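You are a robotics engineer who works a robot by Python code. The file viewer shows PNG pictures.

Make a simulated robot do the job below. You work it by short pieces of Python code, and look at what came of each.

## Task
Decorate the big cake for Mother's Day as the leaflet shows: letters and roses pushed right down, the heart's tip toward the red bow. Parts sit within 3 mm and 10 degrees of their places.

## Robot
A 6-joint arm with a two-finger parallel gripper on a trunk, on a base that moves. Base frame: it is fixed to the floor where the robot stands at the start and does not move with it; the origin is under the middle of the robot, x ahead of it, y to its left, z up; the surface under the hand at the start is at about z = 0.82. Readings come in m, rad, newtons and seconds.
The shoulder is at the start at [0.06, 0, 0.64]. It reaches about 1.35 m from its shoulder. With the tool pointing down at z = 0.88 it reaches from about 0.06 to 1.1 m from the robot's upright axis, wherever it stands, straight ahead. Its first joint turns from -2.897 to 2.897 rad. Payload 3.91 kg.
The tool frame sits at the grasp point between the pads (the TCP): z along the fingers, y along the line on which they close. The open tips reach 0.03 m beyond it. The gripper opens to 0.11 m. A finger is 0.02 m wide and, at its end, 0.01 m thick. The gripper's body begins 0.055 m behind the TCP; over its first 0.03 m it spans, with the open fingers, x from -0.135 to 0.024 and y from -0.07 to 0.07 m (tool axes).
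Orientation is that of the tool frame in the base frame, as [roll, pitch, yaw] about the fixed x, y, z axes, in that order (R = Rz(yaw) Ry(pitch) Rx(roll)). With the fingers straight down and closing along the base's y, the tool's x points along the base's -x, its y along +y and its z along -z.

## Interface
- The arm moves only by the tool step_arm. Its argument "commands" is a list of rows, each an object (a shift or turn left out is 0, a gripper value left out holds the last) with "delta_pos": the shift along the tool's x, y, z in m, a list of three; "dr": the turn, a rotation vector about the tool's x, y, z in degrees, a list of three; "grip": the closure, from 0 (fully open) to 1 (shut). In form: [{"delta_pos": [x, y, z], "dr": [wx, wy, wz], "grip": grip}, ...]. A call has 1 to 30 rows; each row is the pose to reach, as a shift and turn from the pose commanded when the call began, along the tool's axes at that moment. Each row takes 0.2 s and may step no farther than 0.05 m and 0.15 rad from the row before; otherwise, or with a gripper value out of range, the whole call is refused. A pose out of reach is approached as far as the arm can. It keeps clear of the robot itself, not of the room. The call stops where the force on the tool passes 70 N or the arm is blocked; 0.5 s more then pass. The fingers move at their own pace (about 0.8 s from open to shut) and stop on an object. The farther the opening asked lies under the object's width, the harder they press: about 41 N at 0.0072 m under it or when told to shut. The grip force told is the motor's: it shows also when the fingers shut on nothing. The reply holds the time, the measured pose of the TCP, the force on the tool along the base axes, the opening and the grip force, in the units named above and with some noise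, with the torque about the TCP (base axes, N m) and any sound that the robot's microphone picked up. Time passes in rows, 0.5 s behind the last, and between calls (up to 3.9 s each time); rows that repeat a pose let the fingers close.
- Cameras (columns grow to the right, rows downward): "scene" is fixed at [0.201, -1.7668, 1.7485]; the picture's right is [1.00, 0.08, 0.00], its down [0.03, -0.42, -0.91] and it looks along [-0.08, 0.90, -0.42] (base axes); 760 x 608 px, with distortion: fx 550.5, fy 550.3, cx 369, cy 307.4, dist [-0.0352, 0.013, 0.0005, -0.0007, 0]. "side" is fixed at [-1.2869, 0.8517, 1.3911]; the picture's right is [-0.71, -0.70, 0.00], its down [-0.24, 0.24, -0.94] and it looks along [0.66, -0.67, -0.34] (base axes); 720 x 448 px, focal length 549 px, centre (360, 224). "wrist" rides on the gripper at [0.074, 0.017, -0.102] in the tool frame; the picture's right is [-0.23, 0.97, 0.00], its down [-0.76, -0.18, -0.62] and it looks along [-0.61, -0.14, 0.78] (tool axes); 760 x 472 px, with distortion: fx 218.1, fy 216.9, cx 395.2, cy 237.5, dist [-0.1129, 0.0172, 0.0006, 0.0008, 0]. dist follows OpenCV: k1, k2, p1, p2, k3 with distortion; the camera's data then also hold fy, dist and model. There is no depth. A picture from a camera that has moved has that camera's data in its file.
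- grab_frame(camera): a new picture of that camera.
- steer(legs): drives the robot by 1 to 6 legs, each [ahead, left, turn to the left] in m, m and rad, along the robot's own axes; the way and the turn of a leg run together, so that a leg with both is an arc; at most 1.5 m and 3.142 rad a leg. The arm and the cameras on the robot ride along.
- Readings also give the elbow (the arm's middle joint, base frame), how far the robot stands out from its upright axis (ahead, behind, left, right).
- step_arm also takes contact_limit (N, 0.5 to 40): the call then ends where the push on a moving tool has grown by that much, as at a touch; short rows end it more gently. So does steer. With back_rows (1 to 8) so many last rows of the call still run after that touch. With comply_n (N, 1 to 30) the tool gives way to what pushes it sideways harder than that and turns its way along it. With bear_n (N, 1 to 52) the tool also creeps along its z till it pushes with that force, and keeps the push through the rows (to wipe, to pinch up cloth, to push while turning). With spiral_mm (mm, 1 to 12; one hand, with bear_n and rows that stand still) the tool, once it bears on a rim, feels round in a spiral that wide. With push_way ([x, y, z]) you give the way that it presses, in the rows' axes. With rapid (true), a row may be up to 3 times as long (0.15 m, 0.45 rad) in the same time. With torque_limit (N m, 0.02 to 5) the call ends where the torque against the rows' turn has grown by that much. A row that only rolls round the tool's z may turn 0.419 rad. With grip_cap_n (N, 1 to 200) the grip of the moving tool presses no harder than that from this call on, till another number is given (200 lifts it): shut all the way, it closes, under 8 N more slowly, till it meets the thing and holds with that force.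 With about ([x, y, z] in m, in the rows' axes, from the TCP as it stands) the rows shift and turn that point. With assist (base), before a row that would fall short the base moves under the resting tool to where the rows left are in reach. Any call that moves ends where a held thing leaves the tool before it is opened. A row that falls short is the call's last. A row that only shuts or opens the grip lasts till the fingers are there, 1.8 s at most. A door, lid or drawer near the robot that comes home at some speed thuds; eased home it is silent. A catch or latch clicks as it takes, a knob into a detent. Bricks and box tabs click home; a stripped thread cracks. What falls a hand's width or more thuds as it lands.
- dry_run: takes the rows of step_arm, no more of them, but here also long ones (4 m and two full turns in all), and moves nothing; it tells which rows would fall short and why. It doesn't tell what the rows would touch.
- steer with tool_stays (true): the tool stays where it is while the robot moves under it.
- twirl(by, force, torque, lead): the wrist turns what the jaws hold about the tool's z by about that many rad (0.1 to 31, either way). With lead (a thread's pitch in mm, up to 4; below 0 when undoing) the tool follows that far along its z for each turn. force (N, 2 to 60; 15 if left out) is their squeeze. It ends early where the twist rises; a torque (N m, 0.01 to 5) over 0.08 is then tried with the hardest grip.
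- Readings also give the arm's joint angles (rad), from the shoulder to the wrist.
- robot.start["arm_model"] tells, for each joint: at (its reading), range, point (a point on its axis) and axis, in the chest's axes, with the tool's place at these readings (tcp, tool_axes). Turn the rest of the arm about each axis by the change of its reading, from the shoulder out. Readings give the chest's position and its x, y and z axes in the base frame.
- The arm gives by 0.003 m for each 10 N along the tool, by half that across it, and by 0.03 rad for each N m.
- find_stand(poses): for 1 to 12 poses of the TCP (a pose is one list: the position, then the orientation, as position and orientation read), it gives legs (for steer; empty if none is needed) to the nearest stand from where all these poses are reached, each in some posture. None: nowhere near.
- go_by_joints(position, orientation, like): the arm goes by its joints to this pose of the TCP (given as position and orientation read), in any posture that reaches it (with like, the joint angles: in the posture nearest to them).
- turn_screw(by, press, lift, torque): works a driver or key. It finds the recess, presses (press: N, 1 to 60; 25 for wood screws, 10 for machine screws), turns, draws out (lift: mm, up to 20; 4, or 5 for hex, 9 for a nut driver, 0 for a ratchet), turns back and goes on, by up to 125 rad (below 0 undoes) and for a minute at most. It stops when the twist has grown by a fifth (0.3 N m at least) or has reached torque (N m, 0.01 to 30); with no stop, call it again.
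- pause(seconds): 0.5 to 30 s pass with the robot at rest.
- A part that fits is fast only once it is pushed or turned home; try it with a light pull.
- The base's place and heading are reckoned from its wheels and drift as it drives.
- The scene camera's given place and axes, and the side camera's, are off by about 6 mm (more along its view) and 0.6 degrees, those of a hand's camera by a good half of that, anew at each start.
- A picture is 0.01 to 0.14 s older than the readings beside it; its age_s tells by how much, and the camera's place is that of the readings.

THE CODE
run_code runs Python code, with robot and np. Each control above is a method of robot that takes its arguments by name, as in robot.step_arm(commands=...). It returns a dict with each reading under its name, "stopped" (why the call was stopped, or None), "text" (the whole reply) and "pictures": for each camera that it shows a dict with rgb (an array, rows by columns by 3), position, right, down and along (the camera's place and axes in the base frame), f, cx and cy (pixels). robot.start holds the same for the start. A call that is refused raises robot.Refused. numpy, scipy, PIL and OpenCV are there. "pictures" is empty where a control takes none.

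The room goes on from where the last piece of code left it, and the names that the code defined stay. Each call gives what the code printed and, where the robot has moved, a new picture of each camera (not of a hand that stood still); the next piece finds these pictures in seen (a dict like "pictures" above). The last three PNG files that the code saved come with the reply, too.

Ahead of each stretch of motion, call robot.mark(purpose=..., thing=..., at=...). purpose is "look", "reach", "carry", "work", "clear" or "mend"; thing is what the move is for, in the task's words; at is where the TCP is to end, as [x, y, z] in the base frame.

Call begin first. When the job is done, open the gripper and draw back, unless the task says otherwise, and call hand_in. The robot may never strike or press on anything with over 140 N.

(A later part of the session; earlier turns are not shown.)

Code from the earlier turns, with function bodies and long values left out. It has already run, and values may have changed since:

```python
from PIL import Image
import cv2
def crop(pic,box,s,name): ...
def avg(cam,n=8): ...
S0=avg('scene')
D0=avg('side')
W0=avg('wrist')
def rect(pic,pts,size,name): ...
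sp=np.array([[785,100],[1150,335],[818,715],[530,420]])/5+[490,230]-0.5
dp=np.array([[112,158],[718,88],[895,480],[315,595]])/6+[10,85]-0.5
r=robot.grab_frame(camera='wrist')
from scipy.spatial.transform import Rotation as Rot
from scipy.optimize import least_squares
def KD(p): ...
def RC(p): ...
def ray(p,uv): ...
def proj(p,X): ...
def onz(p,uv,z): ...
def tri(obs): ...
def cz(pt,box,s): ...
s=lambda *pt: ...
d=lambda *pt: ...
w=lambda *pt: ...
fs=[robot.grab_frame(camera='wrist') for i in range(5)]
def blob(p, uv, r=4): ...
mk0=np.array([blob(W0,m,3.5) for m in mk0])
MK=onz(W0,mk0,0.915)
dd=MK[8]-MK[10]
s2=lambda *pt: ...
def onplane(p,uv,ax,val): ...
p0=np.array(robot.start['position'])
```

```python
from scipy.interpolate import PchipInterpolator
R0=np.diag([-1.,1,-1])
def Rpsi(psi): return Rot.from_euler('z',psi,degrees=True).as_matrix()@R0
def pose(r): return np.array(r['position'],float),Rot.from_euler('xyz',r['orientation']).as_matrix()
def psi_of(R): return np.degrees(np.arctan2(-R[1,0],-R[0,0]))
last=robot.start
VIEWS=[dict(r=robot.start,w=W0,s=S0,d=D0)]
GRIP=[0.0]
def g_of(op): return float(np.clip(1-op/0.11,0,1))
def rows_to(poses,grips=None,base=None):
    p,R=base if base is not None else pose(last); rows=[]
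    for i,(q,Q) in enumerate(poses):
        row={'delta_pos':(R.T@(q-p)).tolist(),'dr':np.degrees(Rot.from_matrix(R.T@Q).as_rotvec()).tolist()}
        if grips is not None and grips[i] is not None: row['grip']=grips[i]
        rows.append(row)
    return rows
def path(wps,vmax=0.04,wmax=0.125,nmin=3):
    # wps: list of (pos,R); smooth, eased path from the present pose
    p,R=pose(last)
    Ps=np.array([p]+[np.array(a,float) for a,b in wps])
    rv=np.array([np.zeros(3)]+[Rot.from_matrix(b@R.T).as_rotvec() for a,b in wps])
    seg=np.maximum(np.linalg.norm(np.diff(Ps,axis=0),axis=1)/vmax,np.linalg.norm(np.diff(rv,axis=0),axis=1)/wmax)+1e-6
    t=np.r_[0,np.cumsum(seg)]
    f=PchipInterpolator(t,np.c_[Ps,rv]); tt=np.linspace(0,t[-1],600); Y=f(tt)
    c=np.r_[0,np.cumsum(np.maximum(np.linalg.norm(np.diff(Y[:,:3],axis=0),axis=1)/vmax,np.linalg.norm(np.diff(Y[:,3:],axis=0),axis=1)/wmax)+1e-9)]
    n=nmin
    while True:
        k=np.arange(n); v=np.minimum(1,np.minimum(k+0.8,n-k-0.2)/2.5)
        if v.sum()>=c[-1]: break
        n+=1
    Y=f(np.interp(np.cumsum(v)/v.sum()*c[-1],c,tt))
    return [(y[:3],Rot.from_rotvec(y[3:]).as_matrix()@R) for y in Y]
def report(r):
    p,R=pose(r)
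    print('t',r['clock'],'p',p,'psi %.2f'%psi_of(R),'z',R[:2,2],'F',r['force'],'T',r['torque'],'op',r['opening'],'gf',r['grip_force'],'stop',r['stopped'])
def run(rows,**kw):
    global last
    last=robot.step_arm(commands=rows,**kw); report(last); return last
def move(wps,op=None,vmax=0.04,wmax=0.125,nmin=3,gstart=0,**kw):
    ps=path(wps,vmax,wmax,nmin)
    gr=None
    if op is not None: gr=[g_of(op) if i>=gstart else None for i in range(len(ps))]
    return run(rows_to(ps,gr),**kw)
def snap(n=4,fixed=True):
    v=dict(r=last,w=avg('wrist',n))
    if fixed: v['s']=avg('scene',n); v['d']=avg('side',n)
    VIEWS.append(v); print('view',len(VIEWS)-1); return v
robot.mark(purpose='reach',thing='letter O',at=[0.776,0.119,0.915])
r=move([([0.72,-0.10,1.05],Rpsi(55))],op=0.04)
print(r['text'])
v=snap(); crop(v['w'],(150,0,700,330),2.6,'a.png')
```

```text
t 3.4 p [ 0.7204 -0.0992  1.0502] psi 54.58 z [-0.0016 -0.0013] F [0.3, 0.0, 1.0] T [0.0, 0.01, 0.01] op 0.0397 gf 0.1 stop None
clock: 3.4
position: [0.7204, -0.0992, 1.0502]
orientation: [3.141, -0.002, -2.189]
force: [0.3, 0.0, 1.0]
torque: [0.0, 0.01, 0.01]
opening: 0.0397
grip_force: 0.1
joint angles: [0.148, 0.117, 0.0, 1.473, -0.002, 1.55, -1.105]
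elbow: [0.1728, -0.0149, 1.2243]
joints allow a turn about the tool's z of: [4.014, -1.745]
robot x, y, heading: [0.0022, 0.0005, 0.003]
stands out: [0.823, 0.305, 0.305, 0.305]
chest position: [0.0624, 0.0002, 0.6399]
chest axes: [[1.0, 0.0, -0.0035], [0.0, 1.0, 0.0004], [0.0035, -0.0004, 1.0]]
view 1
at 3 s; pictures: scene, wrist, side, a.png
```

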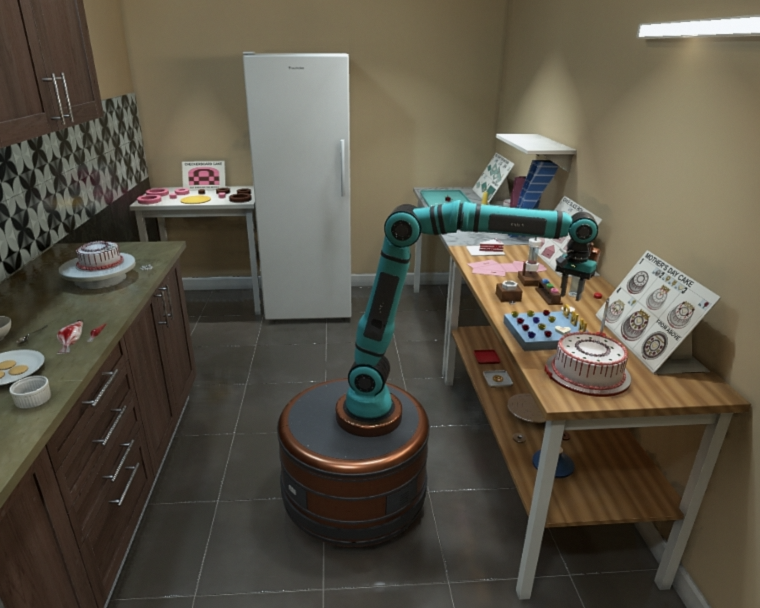

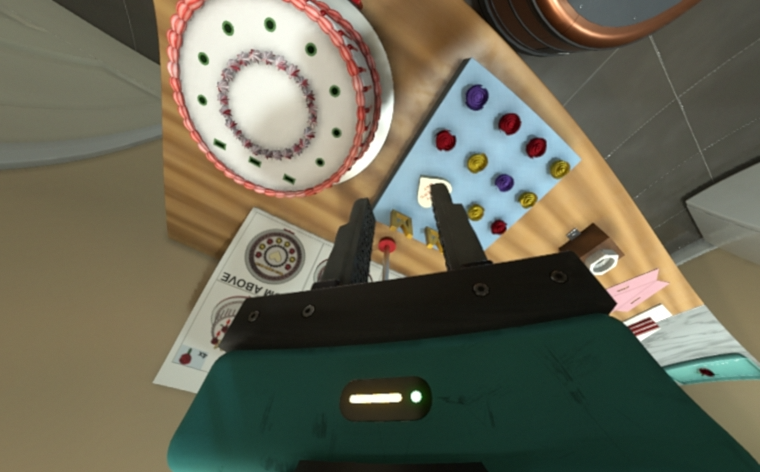

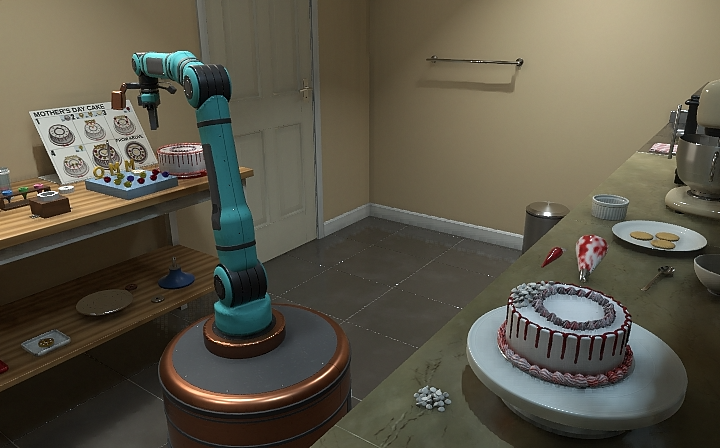

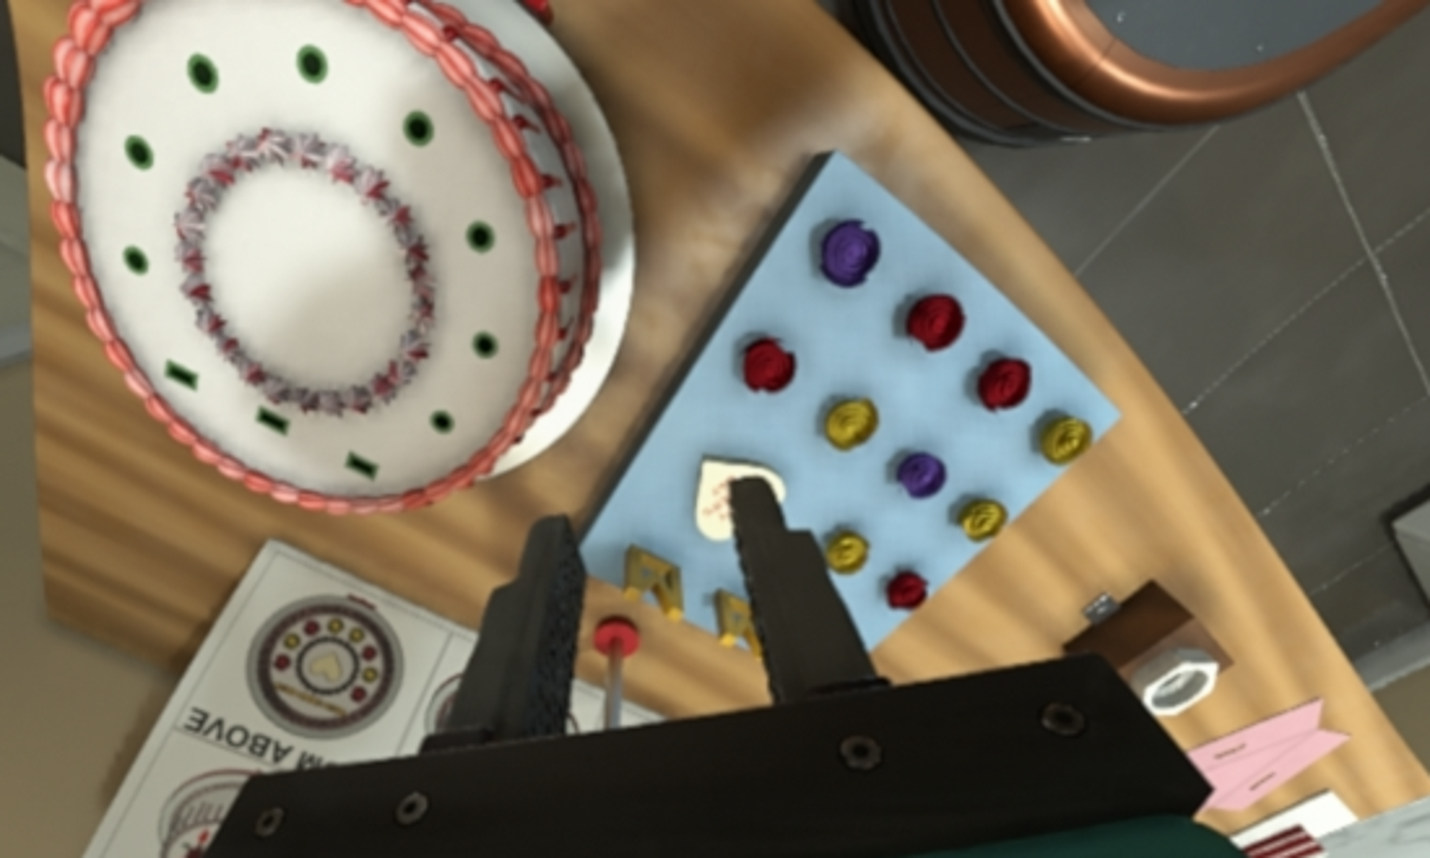

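```python
r=move([([0.778,0.105,0.98],Rpsi(101))],op=0.04)
v=snap(); crop(v['w'],(200,0,700,300),3,'a.png')
crop(VIEWS[1]['w'],(230,215,320,300),12,'b.png')
```

```text
t 6.3 p [0.7749 0.1038 0.9812] psi 101.56 z [ 0.0018 -0.0007] F [0.4, -0.2, -0.2] T [-0.01, 0.0, 0.01] op 0.0397 gf 0.0 stop None
view 2
at 6 s; pictures: scene, wrist, side, a.png, b.png
```

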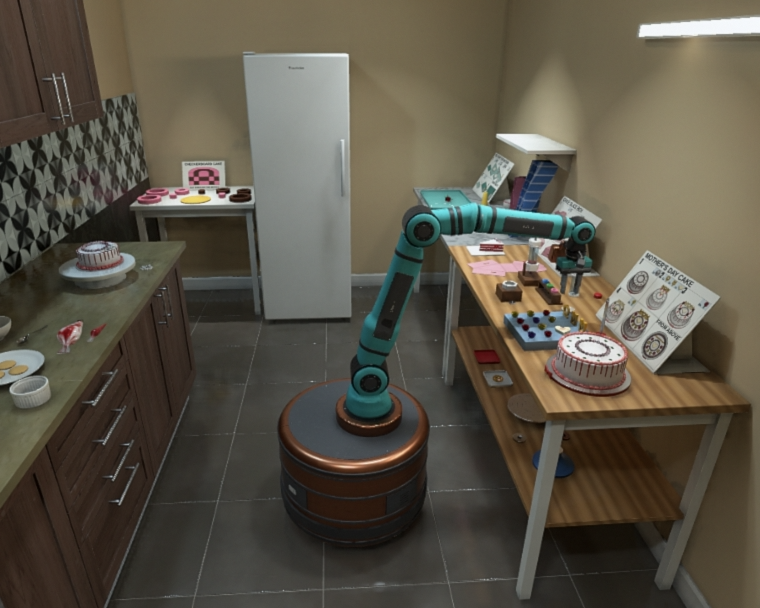

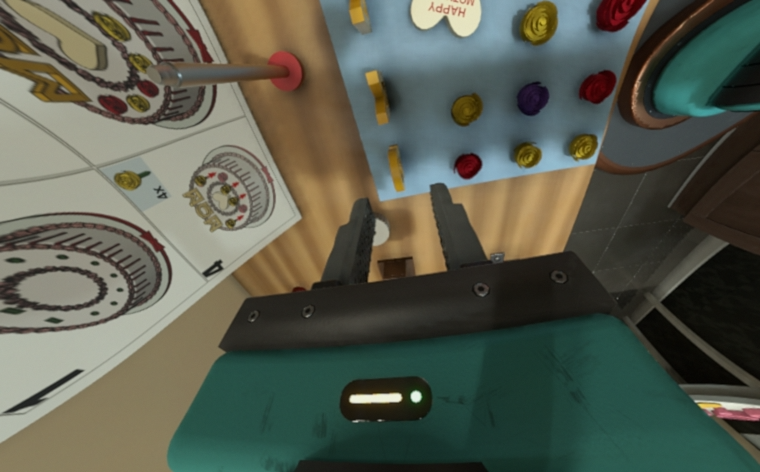

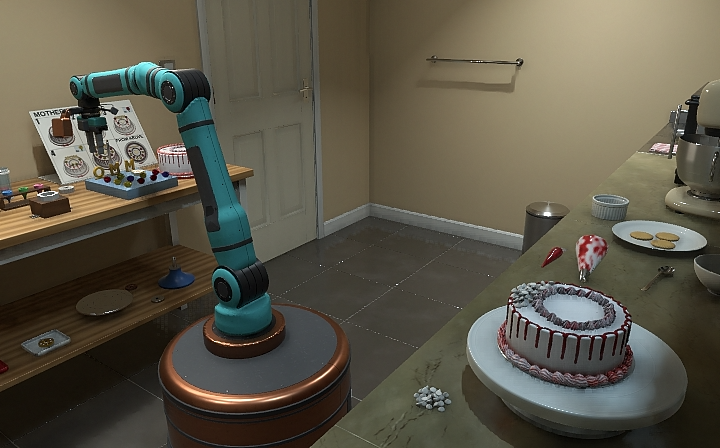

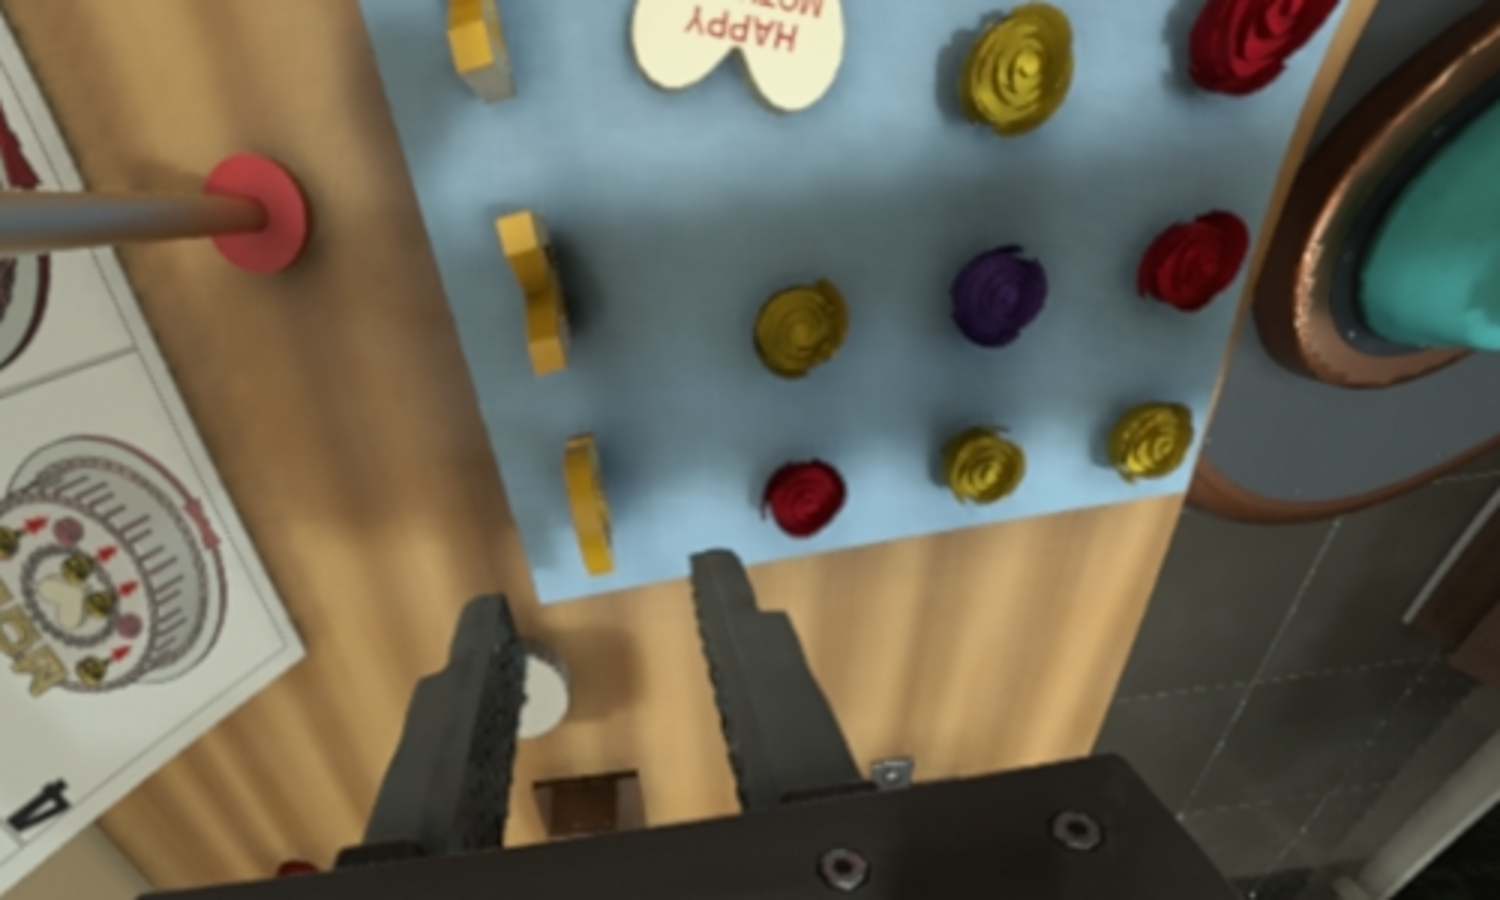

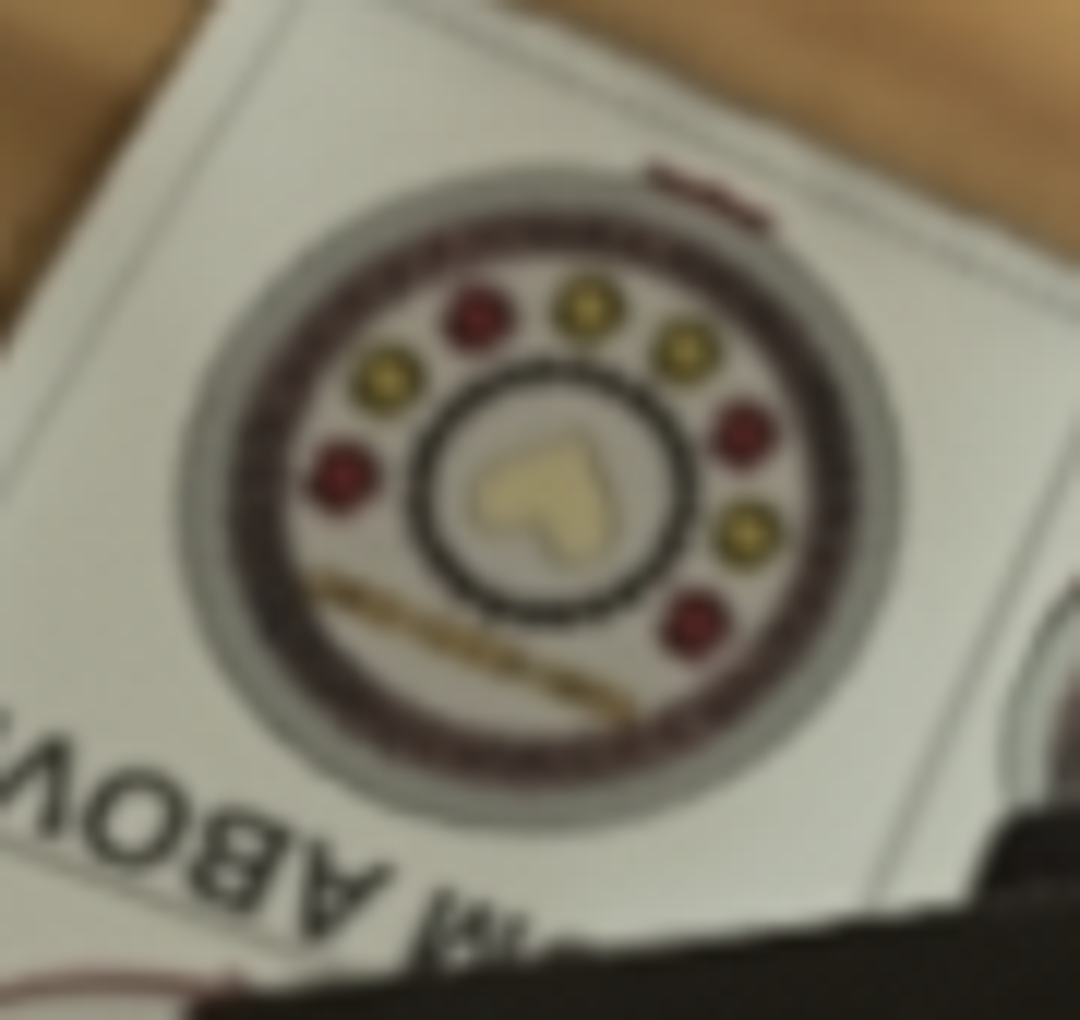

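```python
def mount():
    ts=[];Rs=[]
    for v in VIEWS:
        p,R=pose(v['r']); ts.append(R.T@(v['w']['position']-p)); Rs.append(R.T@RC(v['w']))
    return np.array(ts),Rot.from_matrix(Rs)
ts,Rs=mount(); print(ts); print(np.degrees((Rs*Rs.mean().inv()).as_rotvec()))
def rosec(p,uv,R=22):
    im=p['rgb'].astype(float); x0,y0=int(uv[0]),int(uv[1])
    xa,ya=max(x0-R,0),max(y0-R,0)
    a=im[ya:y0+R+1,xa:x0+R+1]; a=cv2.resize(a,None,fx=4,fy=4,interpolation=cv2.INTER_CUBIC)
    r,g,b=a[...,0],a[...,1],a[...,2]
    m=(r-np.minimum(g,b)>-0.10*np.minimum(g,b)).astype(np.uint8)
    m=cv2.morphologyEx(m,cv2.MORPH_CLOSE,np.ones((5,5)))
    n,L=cv2.connectedComponents(m); l=L[int((uv[1]-ya)*4),int((uv[0]-xa)*4)]
    from scipy.ndimage import binary_fill_holes
    mm=binary_fill_holes(L==l)
    yy,xx=np.nonzero(mm)
    return np.array([(xx.mean()+.5)/4-.5+xa,(yy.mean()+.5)/4-.5+ya]),np.sqrt(mm.sum()/np.pi)/2
w1=lambda *pt: cz(pt,(150,0),2.6)
w2=lambda *pt: cz(pt,(200,0),3)
ROSE={
'P1':{0:w(646,339),1:w1(850,253)},
'R1':{0:w(783,285),1:w1(935,322)},
'R2':{0:w(920,237),1:w1(1004,383),2:w2(1192,261)},
'Y1':{0:w(1058,183),1:w1(1065,439),2:w2(1152,440)},
'R3':{1:w1(768,365)},
'Y2':{0:w(800,427),1:w1(851,423),2:w2(1017,68)},
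'P2':{0:w(928,381),1:w1(921,474),2:w2(998,296)},
'Y3':{0:w(1052,336),1:w1(982,519),2:w2(985,465)},
'Y4':{0:w(931,507),1:w1(847,552),2:w2(801,329)},
'R4':{0:w(1046,468),1:w1(906,590),2:w2(805,497)}}
OBS=[] # (view,cam,name,uv,sigma)
for n,o in ROSE.items():
    for i,uv in o.items():
        c,dia=rosec(VIEWS[i]['w'],uv); print(n,i,c-uv,round(dia,1))
        OBS.append((i,'w',n,c if np.linalg.norm(c-uv)<1 else uv,0.5))
for k in range(11): OBS.append((0,'w','m%d'%k,mk0[k],0.2))
mk1=[w1(442,421),w1(484,345),w1(480,237),w1(418,128),w1(312,64),w1(203,73),w1(139,152),w1(136,259),w1(362,465),w1(273,420),w1(182,375)]
for k in range(11):
    c=blob(VIEWS[1]['w'],mk1[k],[7,7,8,9,10,10,9,8,8,7,8][k]); print(k,c-mk1[k]); OBS.append((1,'w','m%d'%k,c,0.25))
def tiles(items,name,R=14,s=10,cols=5):
    n=len(items); W=(2*R+1)*s; out=np.zeros((((n+cols-1)//cols)*W,cols*W,3),np.uint8)
    for j,(p,uv) in enumerate(items):
        M=np.array([[1/s,0,uv[0]-(W/2-.5)/s],[0,1/s,uv[1]-(W/2-.5)/s]])
        t=cv2.warpAffine(p['rgb'],M,(W,W),flags=cv2.INTER_CUBIC|cv2.WARP_INVERSE_MAP)
        cv2.drawMarker(t,(W//2,W//2),(255,0,255),cv2.MARKER_CROSS,14,1); cv2.putText(t,str(j),(4,16),0,0.6,(0,255,0),1)
        out[(j//cols)*W:(j//cols+1)*W,(j%cols)*W:(j%cols+1)*W]=t
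    Image.fromarray(out).save(name)
W1=VIEWS[1]['w'];W2=VIEWS[2]['w']
IT=[(W0,w(1110,68)),(W0,w(548,286)),(W0,w(668,743)),(W1,w1(1122,415)),(W1,w1(836,150)),(W2,w2(541,604)),(W2,w2(1187,491)),(W0,(485.5,174)),(W0,(319.5,208)),(W2,w2(691,555)),(W2,w2(503,593)),(W1,w1(568,517)),(W1,w1(730,480)),(W0,(330,230)),(W0,(484.5,199))]
for a in IT: print(np.array(a[1]))
tiles(IT,'a.png')
```

```text
[[ 0.0725  0.0173 -0.102 ]
 [ 0.0743  0.0169 -0.1025]
 [ 0.0729  0.0155 -0.1016]]
[[-0.0009 -0.0927  0.0301]
 [-0.0183  0.0157 -0.1068]
 [ 0.0192  0.077   0.0766]]
P1 0 [-0.2211  0.0486] 16.8
P1 1 [-1.0149 -0.0738] 23.5
R1 0 [-0.1254 -0.185 ] 19.9
R1 1 [-0.1599 -0.2575] 24.0
R2 0 [-0.598  -0.1654] 20.3
R2 1 [-0.2556  0.1767] 22.4
R2 2 [3.3218 1.2532] 40.2
Y1 0 [10.0136  0.3704] 33.2
Y1 1 [7.6516 4.3021] 35.5
Y1 2 [4.0413 3.6323] 36.9
R3 1 [-0.4844  0.2362] 22.9
Y2 0 [-0.0903 -0.0858] 17.9
Y2 1 [-0.3942 -0.0286] 21.8
Y2 2 [-0.0421  0.4176] 42.6
P2 0 [-0.276  0.194] 15.6
P2 1 [-0.1146  0.32  ] 17.7
P2 2 [-0.157  -0.2756] 32.5
Y3 0 [10.4694  0.3644] 32.2
Y3 1 [6.955  7.6096] 32.9
Y3 2 [-1.3323 -0.2017] 28.3
Y4 0 [-0.5264  0.0412] 15.9
Y4 1 [-9.673   5.9606] 30.4
Y4 2 [-0.1625 -0.7843] 34.1
R4 0 [11.2696  0.3751] 32.6
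R4 1 [7.4197 7.9717] 32.2
R4 2 [-0.8079 -0.0907] 28.2
0 [-0.1285  0.1692]
1 [ 0.223  -0.0663]
2 [-0.0094 -0.1585]
3 [0.0564 0.1207]
4 [-0.132  -0.0222]
5 [-0.2255  0.1522]
6 [-0.1237  0.1081]
7 [-0.1802  0.4117]
8 [-0.2364  0.2614]
9 [-0.1486  0.1554]
10 [-0.3784 -0.0238]
[597.125  66.625]
[456.625 121.125]
[486.625 235.375]
[581.2308 159.3077]
[471.2308  57.3846]
[380. 201.]
[595.3333 163.3333]
[485.5 174. ]
[319.5 208. ]
[430.     184.6667]
[367.3333 197.3333]
[368.1538 198.5385]
[430.4615 184.3077]
[330 230]
[484.5 199. ]
at 6 s; pictures: a.png
```

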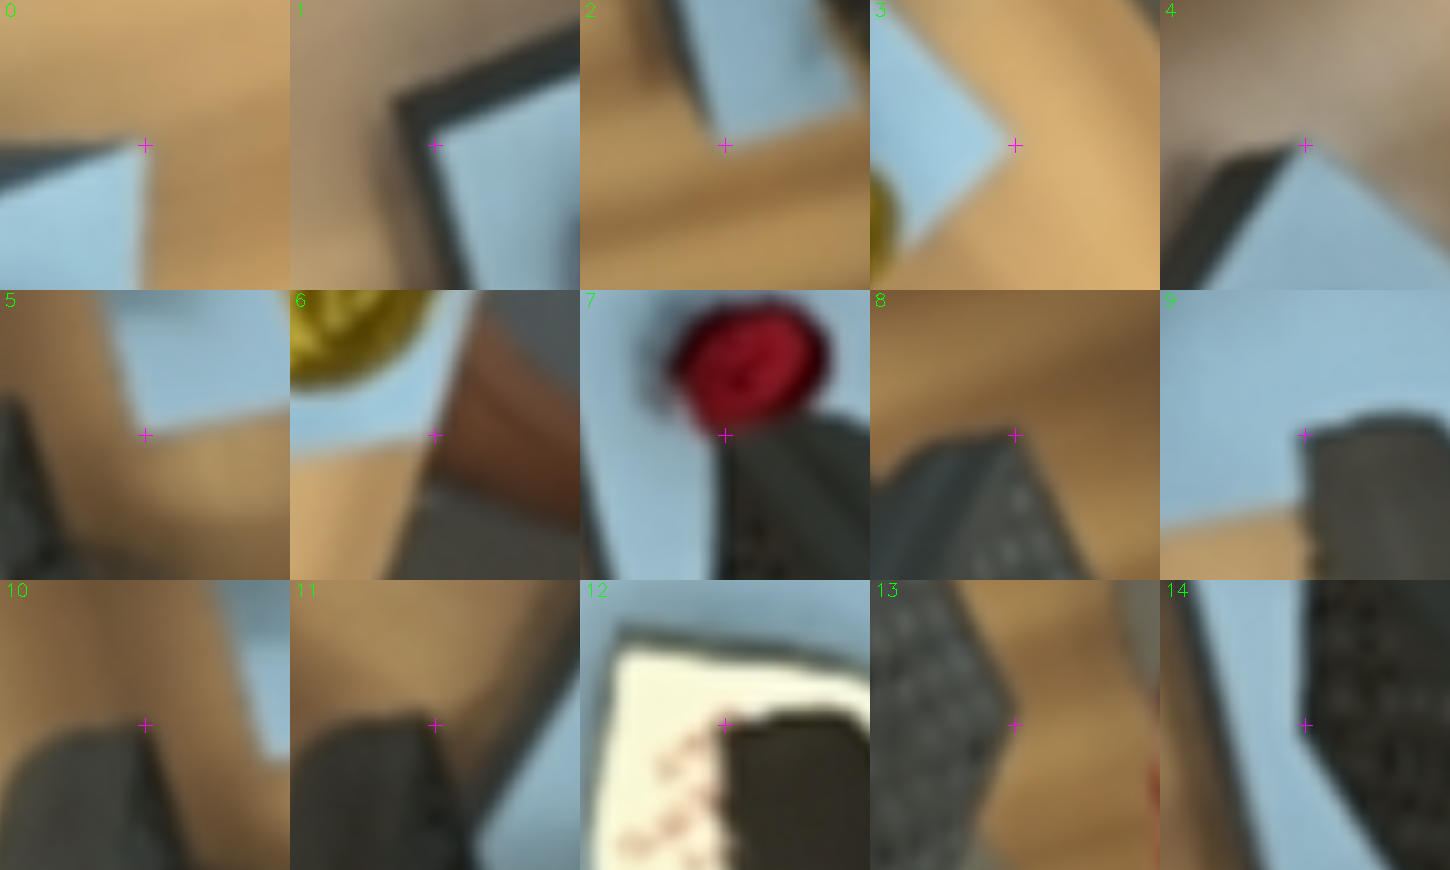

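```python
TM=np.array([0.0738,0.0172,-0.102]); RM=Rs.mean().as_matrix()
def toolpose(pw):
    R=RC(pw)@RM.T; return pw['position']-R@TM,R
A=np.array
OBS+=[(0,'w','c1',A([597.5,66.0]),0.4),(0,'w','c2',A([456.2,120.2]),0.4),(0,'w','c3',A([486.1,236.1]),0.4),
(1,'w','c1',A([581.1,159.2]),0.4),(1,'w','c2',A([470.8,56.9]),0.4),(2,'w','c4',A([379.6,201.2]),0.4),(2,'w','c1',A([595.4,163.3]),0.5),
(0,'w','R3',w(675,470),0.8)]
s3=lambda *pt: cz(pt,(495,295),9)
d3=lambda *pt: cz(pt,(75,135),9)
for n,a,b in [('Y1',(180,172),(476,441)),('Y3',(321,165),(383,421)),('R4',(463,159),(291,400)),('R2',(229,233),(596,411)),('P2',(371,225),(499,391)),('Y4',(513,217),(410,369)),('R1',(276,293),(707,383)),('Y2',(422,285),(609,360)),('P1',(330,358),(813,353)),('R3',(478,350),(722,334)),('c1',(83,176),(478,504)),('c2',(276,428),(925,377)),('c4',None,(90,404))]:
    if a: OBS.append((0,'s',n,s3(*a),0.4))
    if b: OBS.append((0,'d',n,d3(*b),0.4))
for k,a in enumerate([(858,386),(749,384),(677,410),(660,460),(706,517),(806,565),(931,589),(1040,581),(996,411),(1056,473),(1117,538)]):
    OBS.append((0,'s','m%d'%k,s3(*a),0.3))
# finger pad corners: (sx, y, uv)
FING=[(1,-0.055,(319.8,207.3)),(-1,-0.055,(330.2,229.3)),(1,0.055,(485.3,174)),(-1,0.055,(484.3,199.8)),(1,0.0199,(429.3,184.5)),(1,-0.0199,(367.5,197.3))]
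def corr(p,dl):
    q=dict(p); R=RC(p); q['position']=np.array(p['position'])+R@dl[:3]; R2=R@Rot.from_rotvec(dl[3:]).as_matrix()
    q['right'],q['down'],q['along']=R2.T; return q
CAMT=dict(W0); CAMT['position']=TM; CAMT['right'],CAMT['down'],CAMT['along']=RM.T
def BA(verbose=True,fw=1.0,sp=0.0003,sr=0.0007):
    global DL,PT,DV,FP
    names=sorted({o[2] for o in OBS}); names=[n for n in names if sum(o[2]==n for o in OBS)>1]
    obs=[o for o in OBS if o[2] in names]
    X0=[tri([(VIEWS[o[0]][o[1]],o[3]) for o in obs if o[2]==n])[0] for n in names]
    vs=sorted({o[0] for o in obs if o[1]=='w'})
    grp={}
    for o in obs: grp.setdefault((o[0],o[1]),[]).append(o)
    G=[(k,[names.index(o[2]) for o in v],np.array([o[3] for o in v]),np.array([o[4] for o in v])) for k,v in grp.items()]
    mi=[names.index('m%d'%k) for k in range(11)]; ri=[names.index(n) for n in ROSE]
    def un(x): return dict(w=x[:6],s=x[6:12],d=x[12:18]),x[18:20],dict(zip(vs,x[20:20+6*len(vs)].reshape(-1,6))),x[20+6*len(vs):].reshape(-1,3)
    def res(x,show=False):
        dl,fp,dv,X=un(x); out=[]
        for (i,c),idx,uv,sg in G:
            p=corr(VIEWS[i][c],dl[c]+(dv[i] if c=='w' else 0)); e=proj(p,X[idx])-uv
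            if show: print(i,c,len(idx),'rms %.2f max %.2f'%(np.sqrt((e**2).mean()),np.abs(e).max()),names[idx[np.abs(e).max(1).argmax()]])
            out.append((e/sg[:,None]).ravel())
        p=corr(CAMT,dl['w']); e=proj(p,np.array([[a*fp[0],y,fp[1]] for a,y,uv in FING]))-np.array([f[2] for f in FING])
        if show: print('fing',e.ravel().round(1))
        out.append(e.ravel()/0.5*fw)
        out+= [dl['w']/([.003]*3+[.006]*3),dl['s']/([.008]*3+[.01]*3),dl['d']/([.008]*3+[.01]*3),(fp-[0.01,0.03])/[0.002,0.0007]]
        for i in vs: out.append(dv[i]/([sp]*3+[sr]*3))
        out+=[(X[mi,2]-X[mi,2].mean())/0.0002,(X[ri,2]-X[ri,2].mean())/0.0007]
        return np.concatenate(out)
    x0=np.r_[np.zeros(18),0.01,0.03,np.zeros(6*len(vs)),np.ravel(X0)]
    sol=least_squares(res,x0,x_scale=0.001,loss='soft_l1',f_scale=2)
    DL,FP,DV,X=un(sol.x); PT=dict(zip(names,X))
    if verbose:
        res(sol.x,True); sd=np.sqrt(np.diag(np.linalg.inv(sol.jac.T@sol.jac)))
        print('cost',sol.cost,'DLw',DL['w'],'sd',sd[:6],'FP',FP)
        for i in vs: print(i,DV[i])
BA(fw=0.01); print(PT['m9'],PT['R4'])
BA()
for n in PT: print(n,PT[n])
```

```text
0 w 23 rms 0.16 max 0.50 P1
1 w 23 rms 0.13 max 0.44 P1
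2 w 9 rms 0.11 max 0.19 Y2
0 s 23 rms 0.11 max 0.29 m8
0 d 13 rms 0.28 max 1.12 c1
fing [ 3.1 -1.7  3.6 -1.6 -2.5 -0.8 -1.6  0.1 -0.6 -1.   2.7 -1.9]
cost 18.02032316884434 DLw [-0.0036  0.0004  0.0004 -0.0071 -0.0058 -0.0064] sd [0.0011 0.0019 0.0023 0.0019 0.0028 0.0033] FP [0.01 0.03]
0 [ 0.0001 -0.0002  0.0001  0.     -0.     -0.0001]
1 [-0.0002  0.0001 -0.0002 -0.0001 -0.0001 -0.0001]
2 [ 0.0001  0.      0.     -0.      0.0001  0.0001]
[ 0.8369 -0.2239  0.9126] [0.7093 0.1094 0.868 ]
0 w 23 rms 0.18 max 0.56 P1
1 w 23 rms 0.15 max 0.50 R4
2 w 9 rms 0.10 max 0.17 Y1
0 s 23 rms 0.13 max 0.31 m2
0 d 13 rms 0.26 max 1.02 c1
fing [-0.2 -0.   0.2 -0.4 -0.4  0.3  0.2  0.7 -0.4  0.3  0.9 -0.4]
cost 26.284902139505235 DLw [-0.0035 -0.0007  0.0054 -0.0047 -0.0013 -0.0082] sd [0.0003 0.0005 0.0007 0.0018 0.0017 0.002 ] FP [0.0095 0.0298]
0 [ 0.0002 -0.0004  0.      0.0002  0.0003 -0.0005]
1 [-0.0003  0.0001 -0.0002 -0.0001 -0.0003  0.0001]
2 [-0. -0.  0.  0. -0.  0.]
P1 [ 0.6224 -0.0702  0.8647]
P2 [0.6599 0.0469 0.8645]
R1 [ 0.6113 -0.0175  0.8646]
R2 [0.6017 0.0339 0.8647]
R3 [ 0.6805 -0.0591  0.8645]
R4 [0.7089 0.1104 0.8644]
Y1 [0.5906 0.0872 0.8648]
Y2 [ 0.67   -0.0063  0.8649]
Y3 [0.6488 0.0982 0.8648]
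Y4 [0.7179 0.0577 0.8648]
c1 [0.5554 0.1083 0.852 ]
c2 [ 0.5983 -0.1039  0.8511]
c4 [0.8008 0.1561 0.855 ]
m0 [ 0.7879 -0.1606  0.9084]
m1 [ 0.7487 -0.1641  0.9084]
m10 [ 0.845  -0.264   0.9083]
m2 [ 0.7171 -0.1876  0.9084]
m3 [ 0.7024 -0.224   0.9084]
m4 [ 0.7088 -0.2628  0.9084]
m5 [ 0.7346 -0.2926  0.9084]
m6 [ 0.7721 -0.3046  0.9084]
m7 [ 0.8103 -0.2952  0.9083]
m8 [ 0.8308 -0.1789  0.9084]
m9 [ 0.8375 -0.2215  0.9083]
at 6 s; pictures: none, as the robot has not moved
```

```python
def cam(i,c='w'):
    if i<0: i+=len(VIEWS)
    return corr(VIEWS[i][c],DL[c]+(DV.get(i,0) if c=='w' else 0))
def ortho(p,O,ex,ey,xr,yr,ppm=6000,grid=0.01):
    # picture of plane O+ex*x+ey*y ; y upward
    xs=np.arange(xr[0],xr[1],1/ppm); ys=np.arange(yr[1],yr[0],-1/ppm)
    X,Y=np.meshgrid(xs,ys); Pn=np.array(O)+X[...,None]*np.array(ex)+Y[...,None]*np.array(ey)
    Yc=(Pn-p['position'])@RC(p); x=Yc[...,0]/Yc[...,2]; y=Yc[...,1]/Yc[...,2]
    K,D=KD(p); r2=x*x+y*y; k=1+D[0]*r2+D[1]*r2*r2
    u=K[0,0]*(x*k+2*D[2]*x*y+D[3]*(r2+2*x*x))+K[0,2]; v=K[1,1]*(y*k+D[2]*(r2+2*y*y)+2*D[3]*x*y)+K[1,2]
    im=cv2.remap(p['rgb'],u.astype(np.float32),v.astype(np.float32),cv2.INTER_CUBIC)
    if grid:
        ov=im.copy()
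        for g in np.arange(np.ceil(xr[0]/grid),xr[1]/grid):
            c=int(round((g*grid-xr[0])*ppm)); cv2.line(ov,(c,0),(c,im.shape[0]),(255,0,255) if g==0 else (0,255,255),1); cv2.putText(ov,'%d'%round(g*grid*1000),(c+1,11),0,0.4,(255,255,255),1)
        for g in np.arange(np.ceil(yr[0]/grid),yr[1]/grid):
            c=int(round((yr[1]-g*grid)*ppm)); cv2.line(ov,(0,c),(im.shape[1],c),(255,0,255) if g==0 else (0,255,255),1); cv2.putText(ov,'%d'%round(g*grid*1000),(1,c-1),0,0.4,(255,255,255),1)
        im=(0.45*im+0.55*ov).astype(np.uint8)
    return im
def dirv(a): return np.array([np.cos(np.radians(a)),np.sin(np.radians(a)),0])
EZ=np.array([0,0,1.])
def save(im,n): Image.fromarray(im).save(n)
c2=cam(2)
for z in (0.889,0.893):
    print(onz(c2,np.array([w2(497,217),w2(531,210),w2(535,376),w2(566,370),w2(459,72),w2(493,62)]),z))
print(onz(c2,np.array([w2(567,438),w2(592,434),w2(589,575),w2(612,571)]),0.875))
print(tri([(cam(2),w2(476,67)),(cam(1),w1(677,613))]),tri([(cam(2),w2(514,213)),(cam(1),w1(723,640))]))
Oc=np.array([0.7925,0.0525,0.853])
ims=[ortho(p,Oc-0.003*dirv(11.4),dirv(101.4),EZ,(-0.1,0.1),(-0.008,0.05),6000) for p in (cam(0),cam(1),cam(0,'d'),cam(0,'s'))]
save(np.vstack(ims),'a.png')
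save(ortho(c2,[0.7925,0.0525,0.891],dirv(101.4),dirv(191.4),(-0.07,0.1),(-0.03,0.03),8000),'b.png')
```

```text
[[ 0.8012  0.0291  0.889 ]
 [ 0.7929  0.028   0.889 ]
 [ 0.7942  0.0668  0.889 ]
 [ 0.7858  0.0655  0.889 ]
 [ 0.8073 -0.0005  0.889 ]
 [ 0.7996 -0.002   0.889 ]]
[[ 0.8007  0.0292  0.893 ]
 [ 0.7926  0.028   0.893 ]
 [ 0.7939  0.066   0.893 ]
 [ 0.7857  0.0648  0.893 ]
 [ 0.8067  0.0002  0.893 ]
 [ 0.7991 -0.0013  0.893 ]]
[[0.7869 0.0875 0.875 ]
 [0.7793 0.0865 0.875 ]
 [0.7812 0.1339 0.875 ]
 [0.7733 0.1325 0.875 ]]
(array([ 0.8036, -0.001 ,  0.8924]), [array([-1. , -0.6]), array([ 0.4, -0.2])]) (array([0.7963, 0.0284, 0.8998]), [array([-0.6, -0.3]), array([ 0.3, -0.1])])
at 6 s; pictures: a.png, b.png
```

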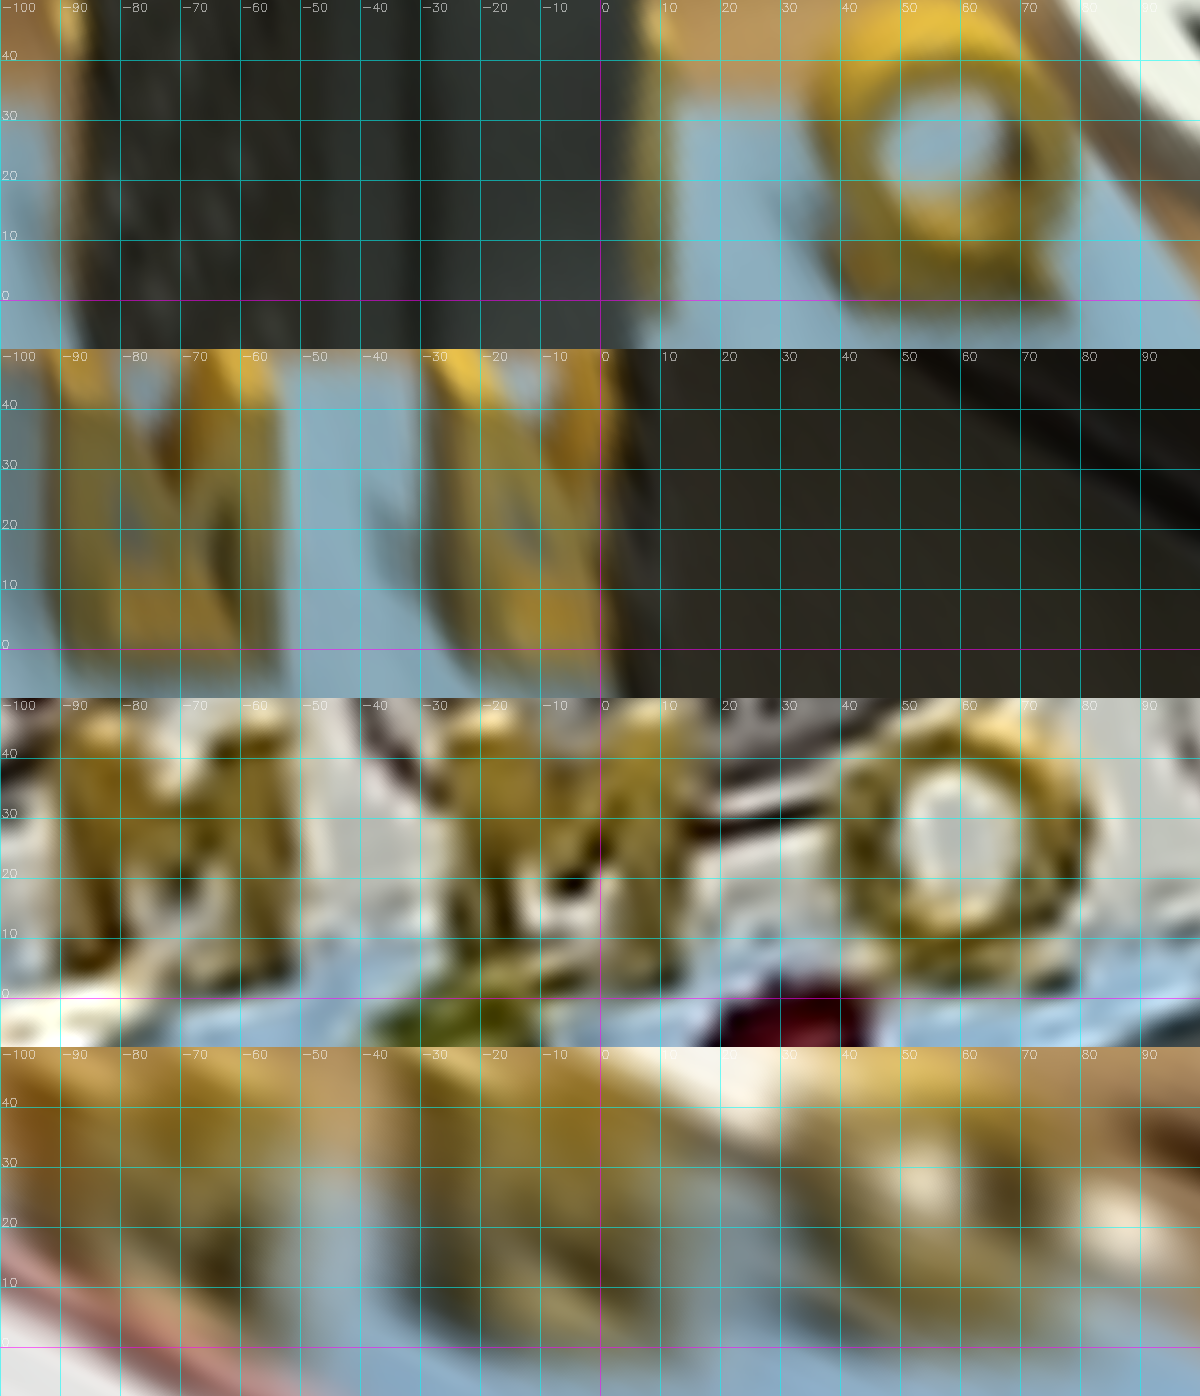

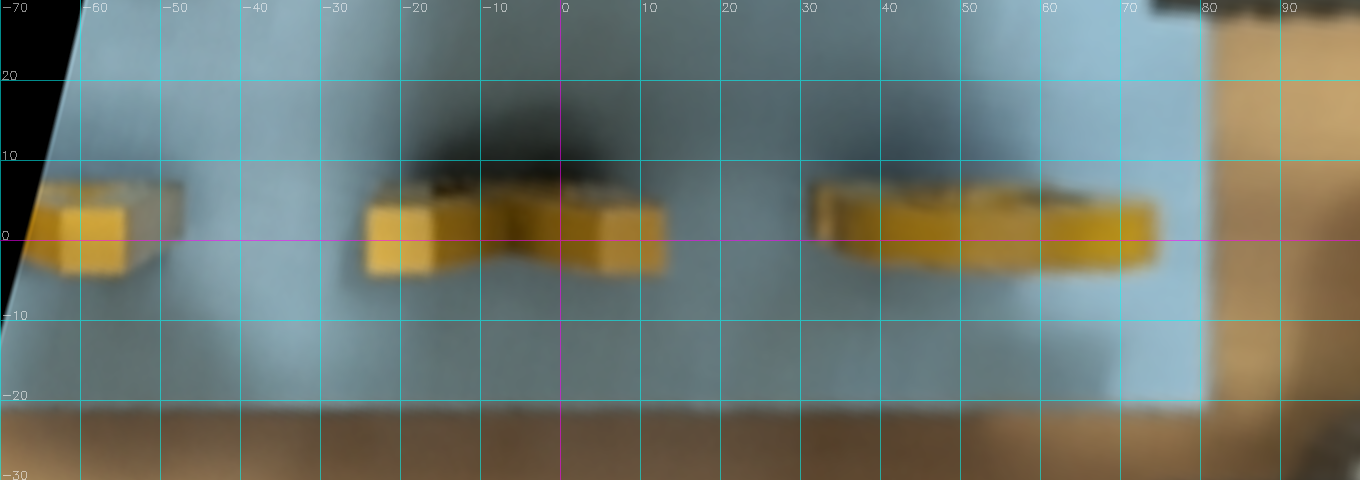

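```python
print('rod top',tri([(cam(0,'s'),s(590,343)),(cam(0,'d'),d(584,333)),(cam(2),A([150.,73]))]))
print('rod foot',tri([(cam(1),w1(617,640)),(cam(2),w2(256,213))]))
def comp(C,M,T):
    dp=M[1].T@(T[0]-M[0]); dR=M[1].T@T[1]; return C[0]+C[1]@dp,C[1]@dR
def show(n,T): print(n,T[0],'psi %.2f'%psi_of(T[1]),'z',T[1][:2,2])
C=toolpose(W0); show('0',C)
C=comp(C,pose(VIEWS[0]['r']),(A([0.72,-0.10,1.05]),Rpsi(55))); show('C1',C); show('1',toolpose(W1))
C=comp(C,pose(VIEWS[1]['r']),(A([0.778,0.105,0.98]),Rpsi(101))); show('C2',C); show('2',toolpose(W2))
print(last['pictures'].keys()); show('2b',toolpose(last['pictures']['wrist'])); show('2c',toolpose(seen['wrist'])); show('2d',toolpose(avg('wrist',1)))
print(robot.dry_run(commands=[{'delta_pos':[0,0,0.05]}]))
```

```text
rod top (array([0.8877, 0.0203, 0.9692]), [array([ 0.2, -0.1]), array([-0.4, -0.2]), array([ 2.8, -3.3])])
rod foot (array([0.8875, 0.0213, 0.8277]), [array([-0.1,  0. ]), array([0.1, 0. ])])
0 [ 0.5914 -0.1937  1.1199] psi -0.06 z [-0.0004  0.0006]
C1 [ 0.7216 -0.1     1.0504] psi 54.97 z [0.0016 0.    ]
1 [ 0.7202 -0.0997  1.0507] psi 54.69 z [-0.0021 -0.0013]
C2 [0.778  0.1047 0.9806] psi 101.39 z [0.0033 0.0013]
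2 [0.7766 0.1049 0.9807] psi 101.49 z [ 0.0024 -0.0019]
dict_keys([])
Traceback (most recent call last):
  File "code10", line 9, in <module>
    print(last['pictures'].keys()); show('2b',toolpose(last['pictures']['wrist'])); show('2c',toolpose(seen['wrist'])); show('2d',toolpose(avg('wrist',1)))
                                                       ~~~~~~~~~~~~~~~~^^^^^^^^^
KeyError: 'wrist'
at 6 s; pictures: none, as the robot has not moved
```

```python
def meas(): return toolpose(robot.grab_frame(camera='wrist')['pictures']['wrist'])
m=meas(); C=(m[0],Rot.from_matrix([C[1],m[1]]).mean().as_matrix())
_pose=pose
def pose(r): return C if r is last else _pose(r)
def run(rows,**kw):
    global last,C
    r=robot.step_arm(commands=rows,**kw); last=r
    e=rows[-1]; m=meas()
    C=(C[0]+C[1]@A(e.get('delta_pos',[0,0,0]),float),C[1]@Rot.from_rotvec(np.radians(e.get('dr',[0,0,0]))).as_matrix())
    print('t',r['clock'],'p',m[0],'err mm',((m[0]-C[0])*1000).round(1),'psi %.2f'%psi_of(m[1]),'z',m[1][:2,2],'F',r['force'],'T',r['torque'],'op',r['opening'],'gf',r['grip_force'],'stop',r['stopped'])
    std=('clock','position','orientation','force:','torque','opening','grip_force','joint','elbow','robot x','stands','chest')
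    for l in r['text'].splitlines():
        if not l.startswith(std): print('   >',l)
    if r['stopped'] or 'bear_n' in kw or 'comply_n' in kw: C=(m[0],C[1])
    return r
LO=Oc+0.0587*dirv(101.4)+0.0005*dirv(191.4); LO[2]=0.898
robot.mark(purpose='reach',thing='letter O',at=LO.tolist())
move([(LO+[0,0,0.045],Rpsi(101.4)),(LO,Rpsi(101.4))],op=0.024,vmax=0.02)
v=snap(); crop(v['w'],(320,130,480,290),6,'a.png')
tp=toolpose(v['w'])
save(np.vstack([ortho(cam(-1),[0.7925,0.0525,z],dirv(101.4),dirv(191.4),(-0.07,0.1),(-0.025,0.025),8000) for z in (0.897,0.857)]),'b.png')
crop(v['d'],(50,100,180,205),8,'c.png')
```

```text
t 8.3 p [0.7803 0.1109 0.8989] err mm [-0.1  0.9  0.9] psi 101.42 z [-0.0005 -0.0025] F [-0.2, 0.0, 0.9] T [0.0, -0.01, 0.01] op 0.0231 gf 0.0 stop None
view 3
at 8 s; pictures: scene, wrist, side, a.png, b.png, c.png
```

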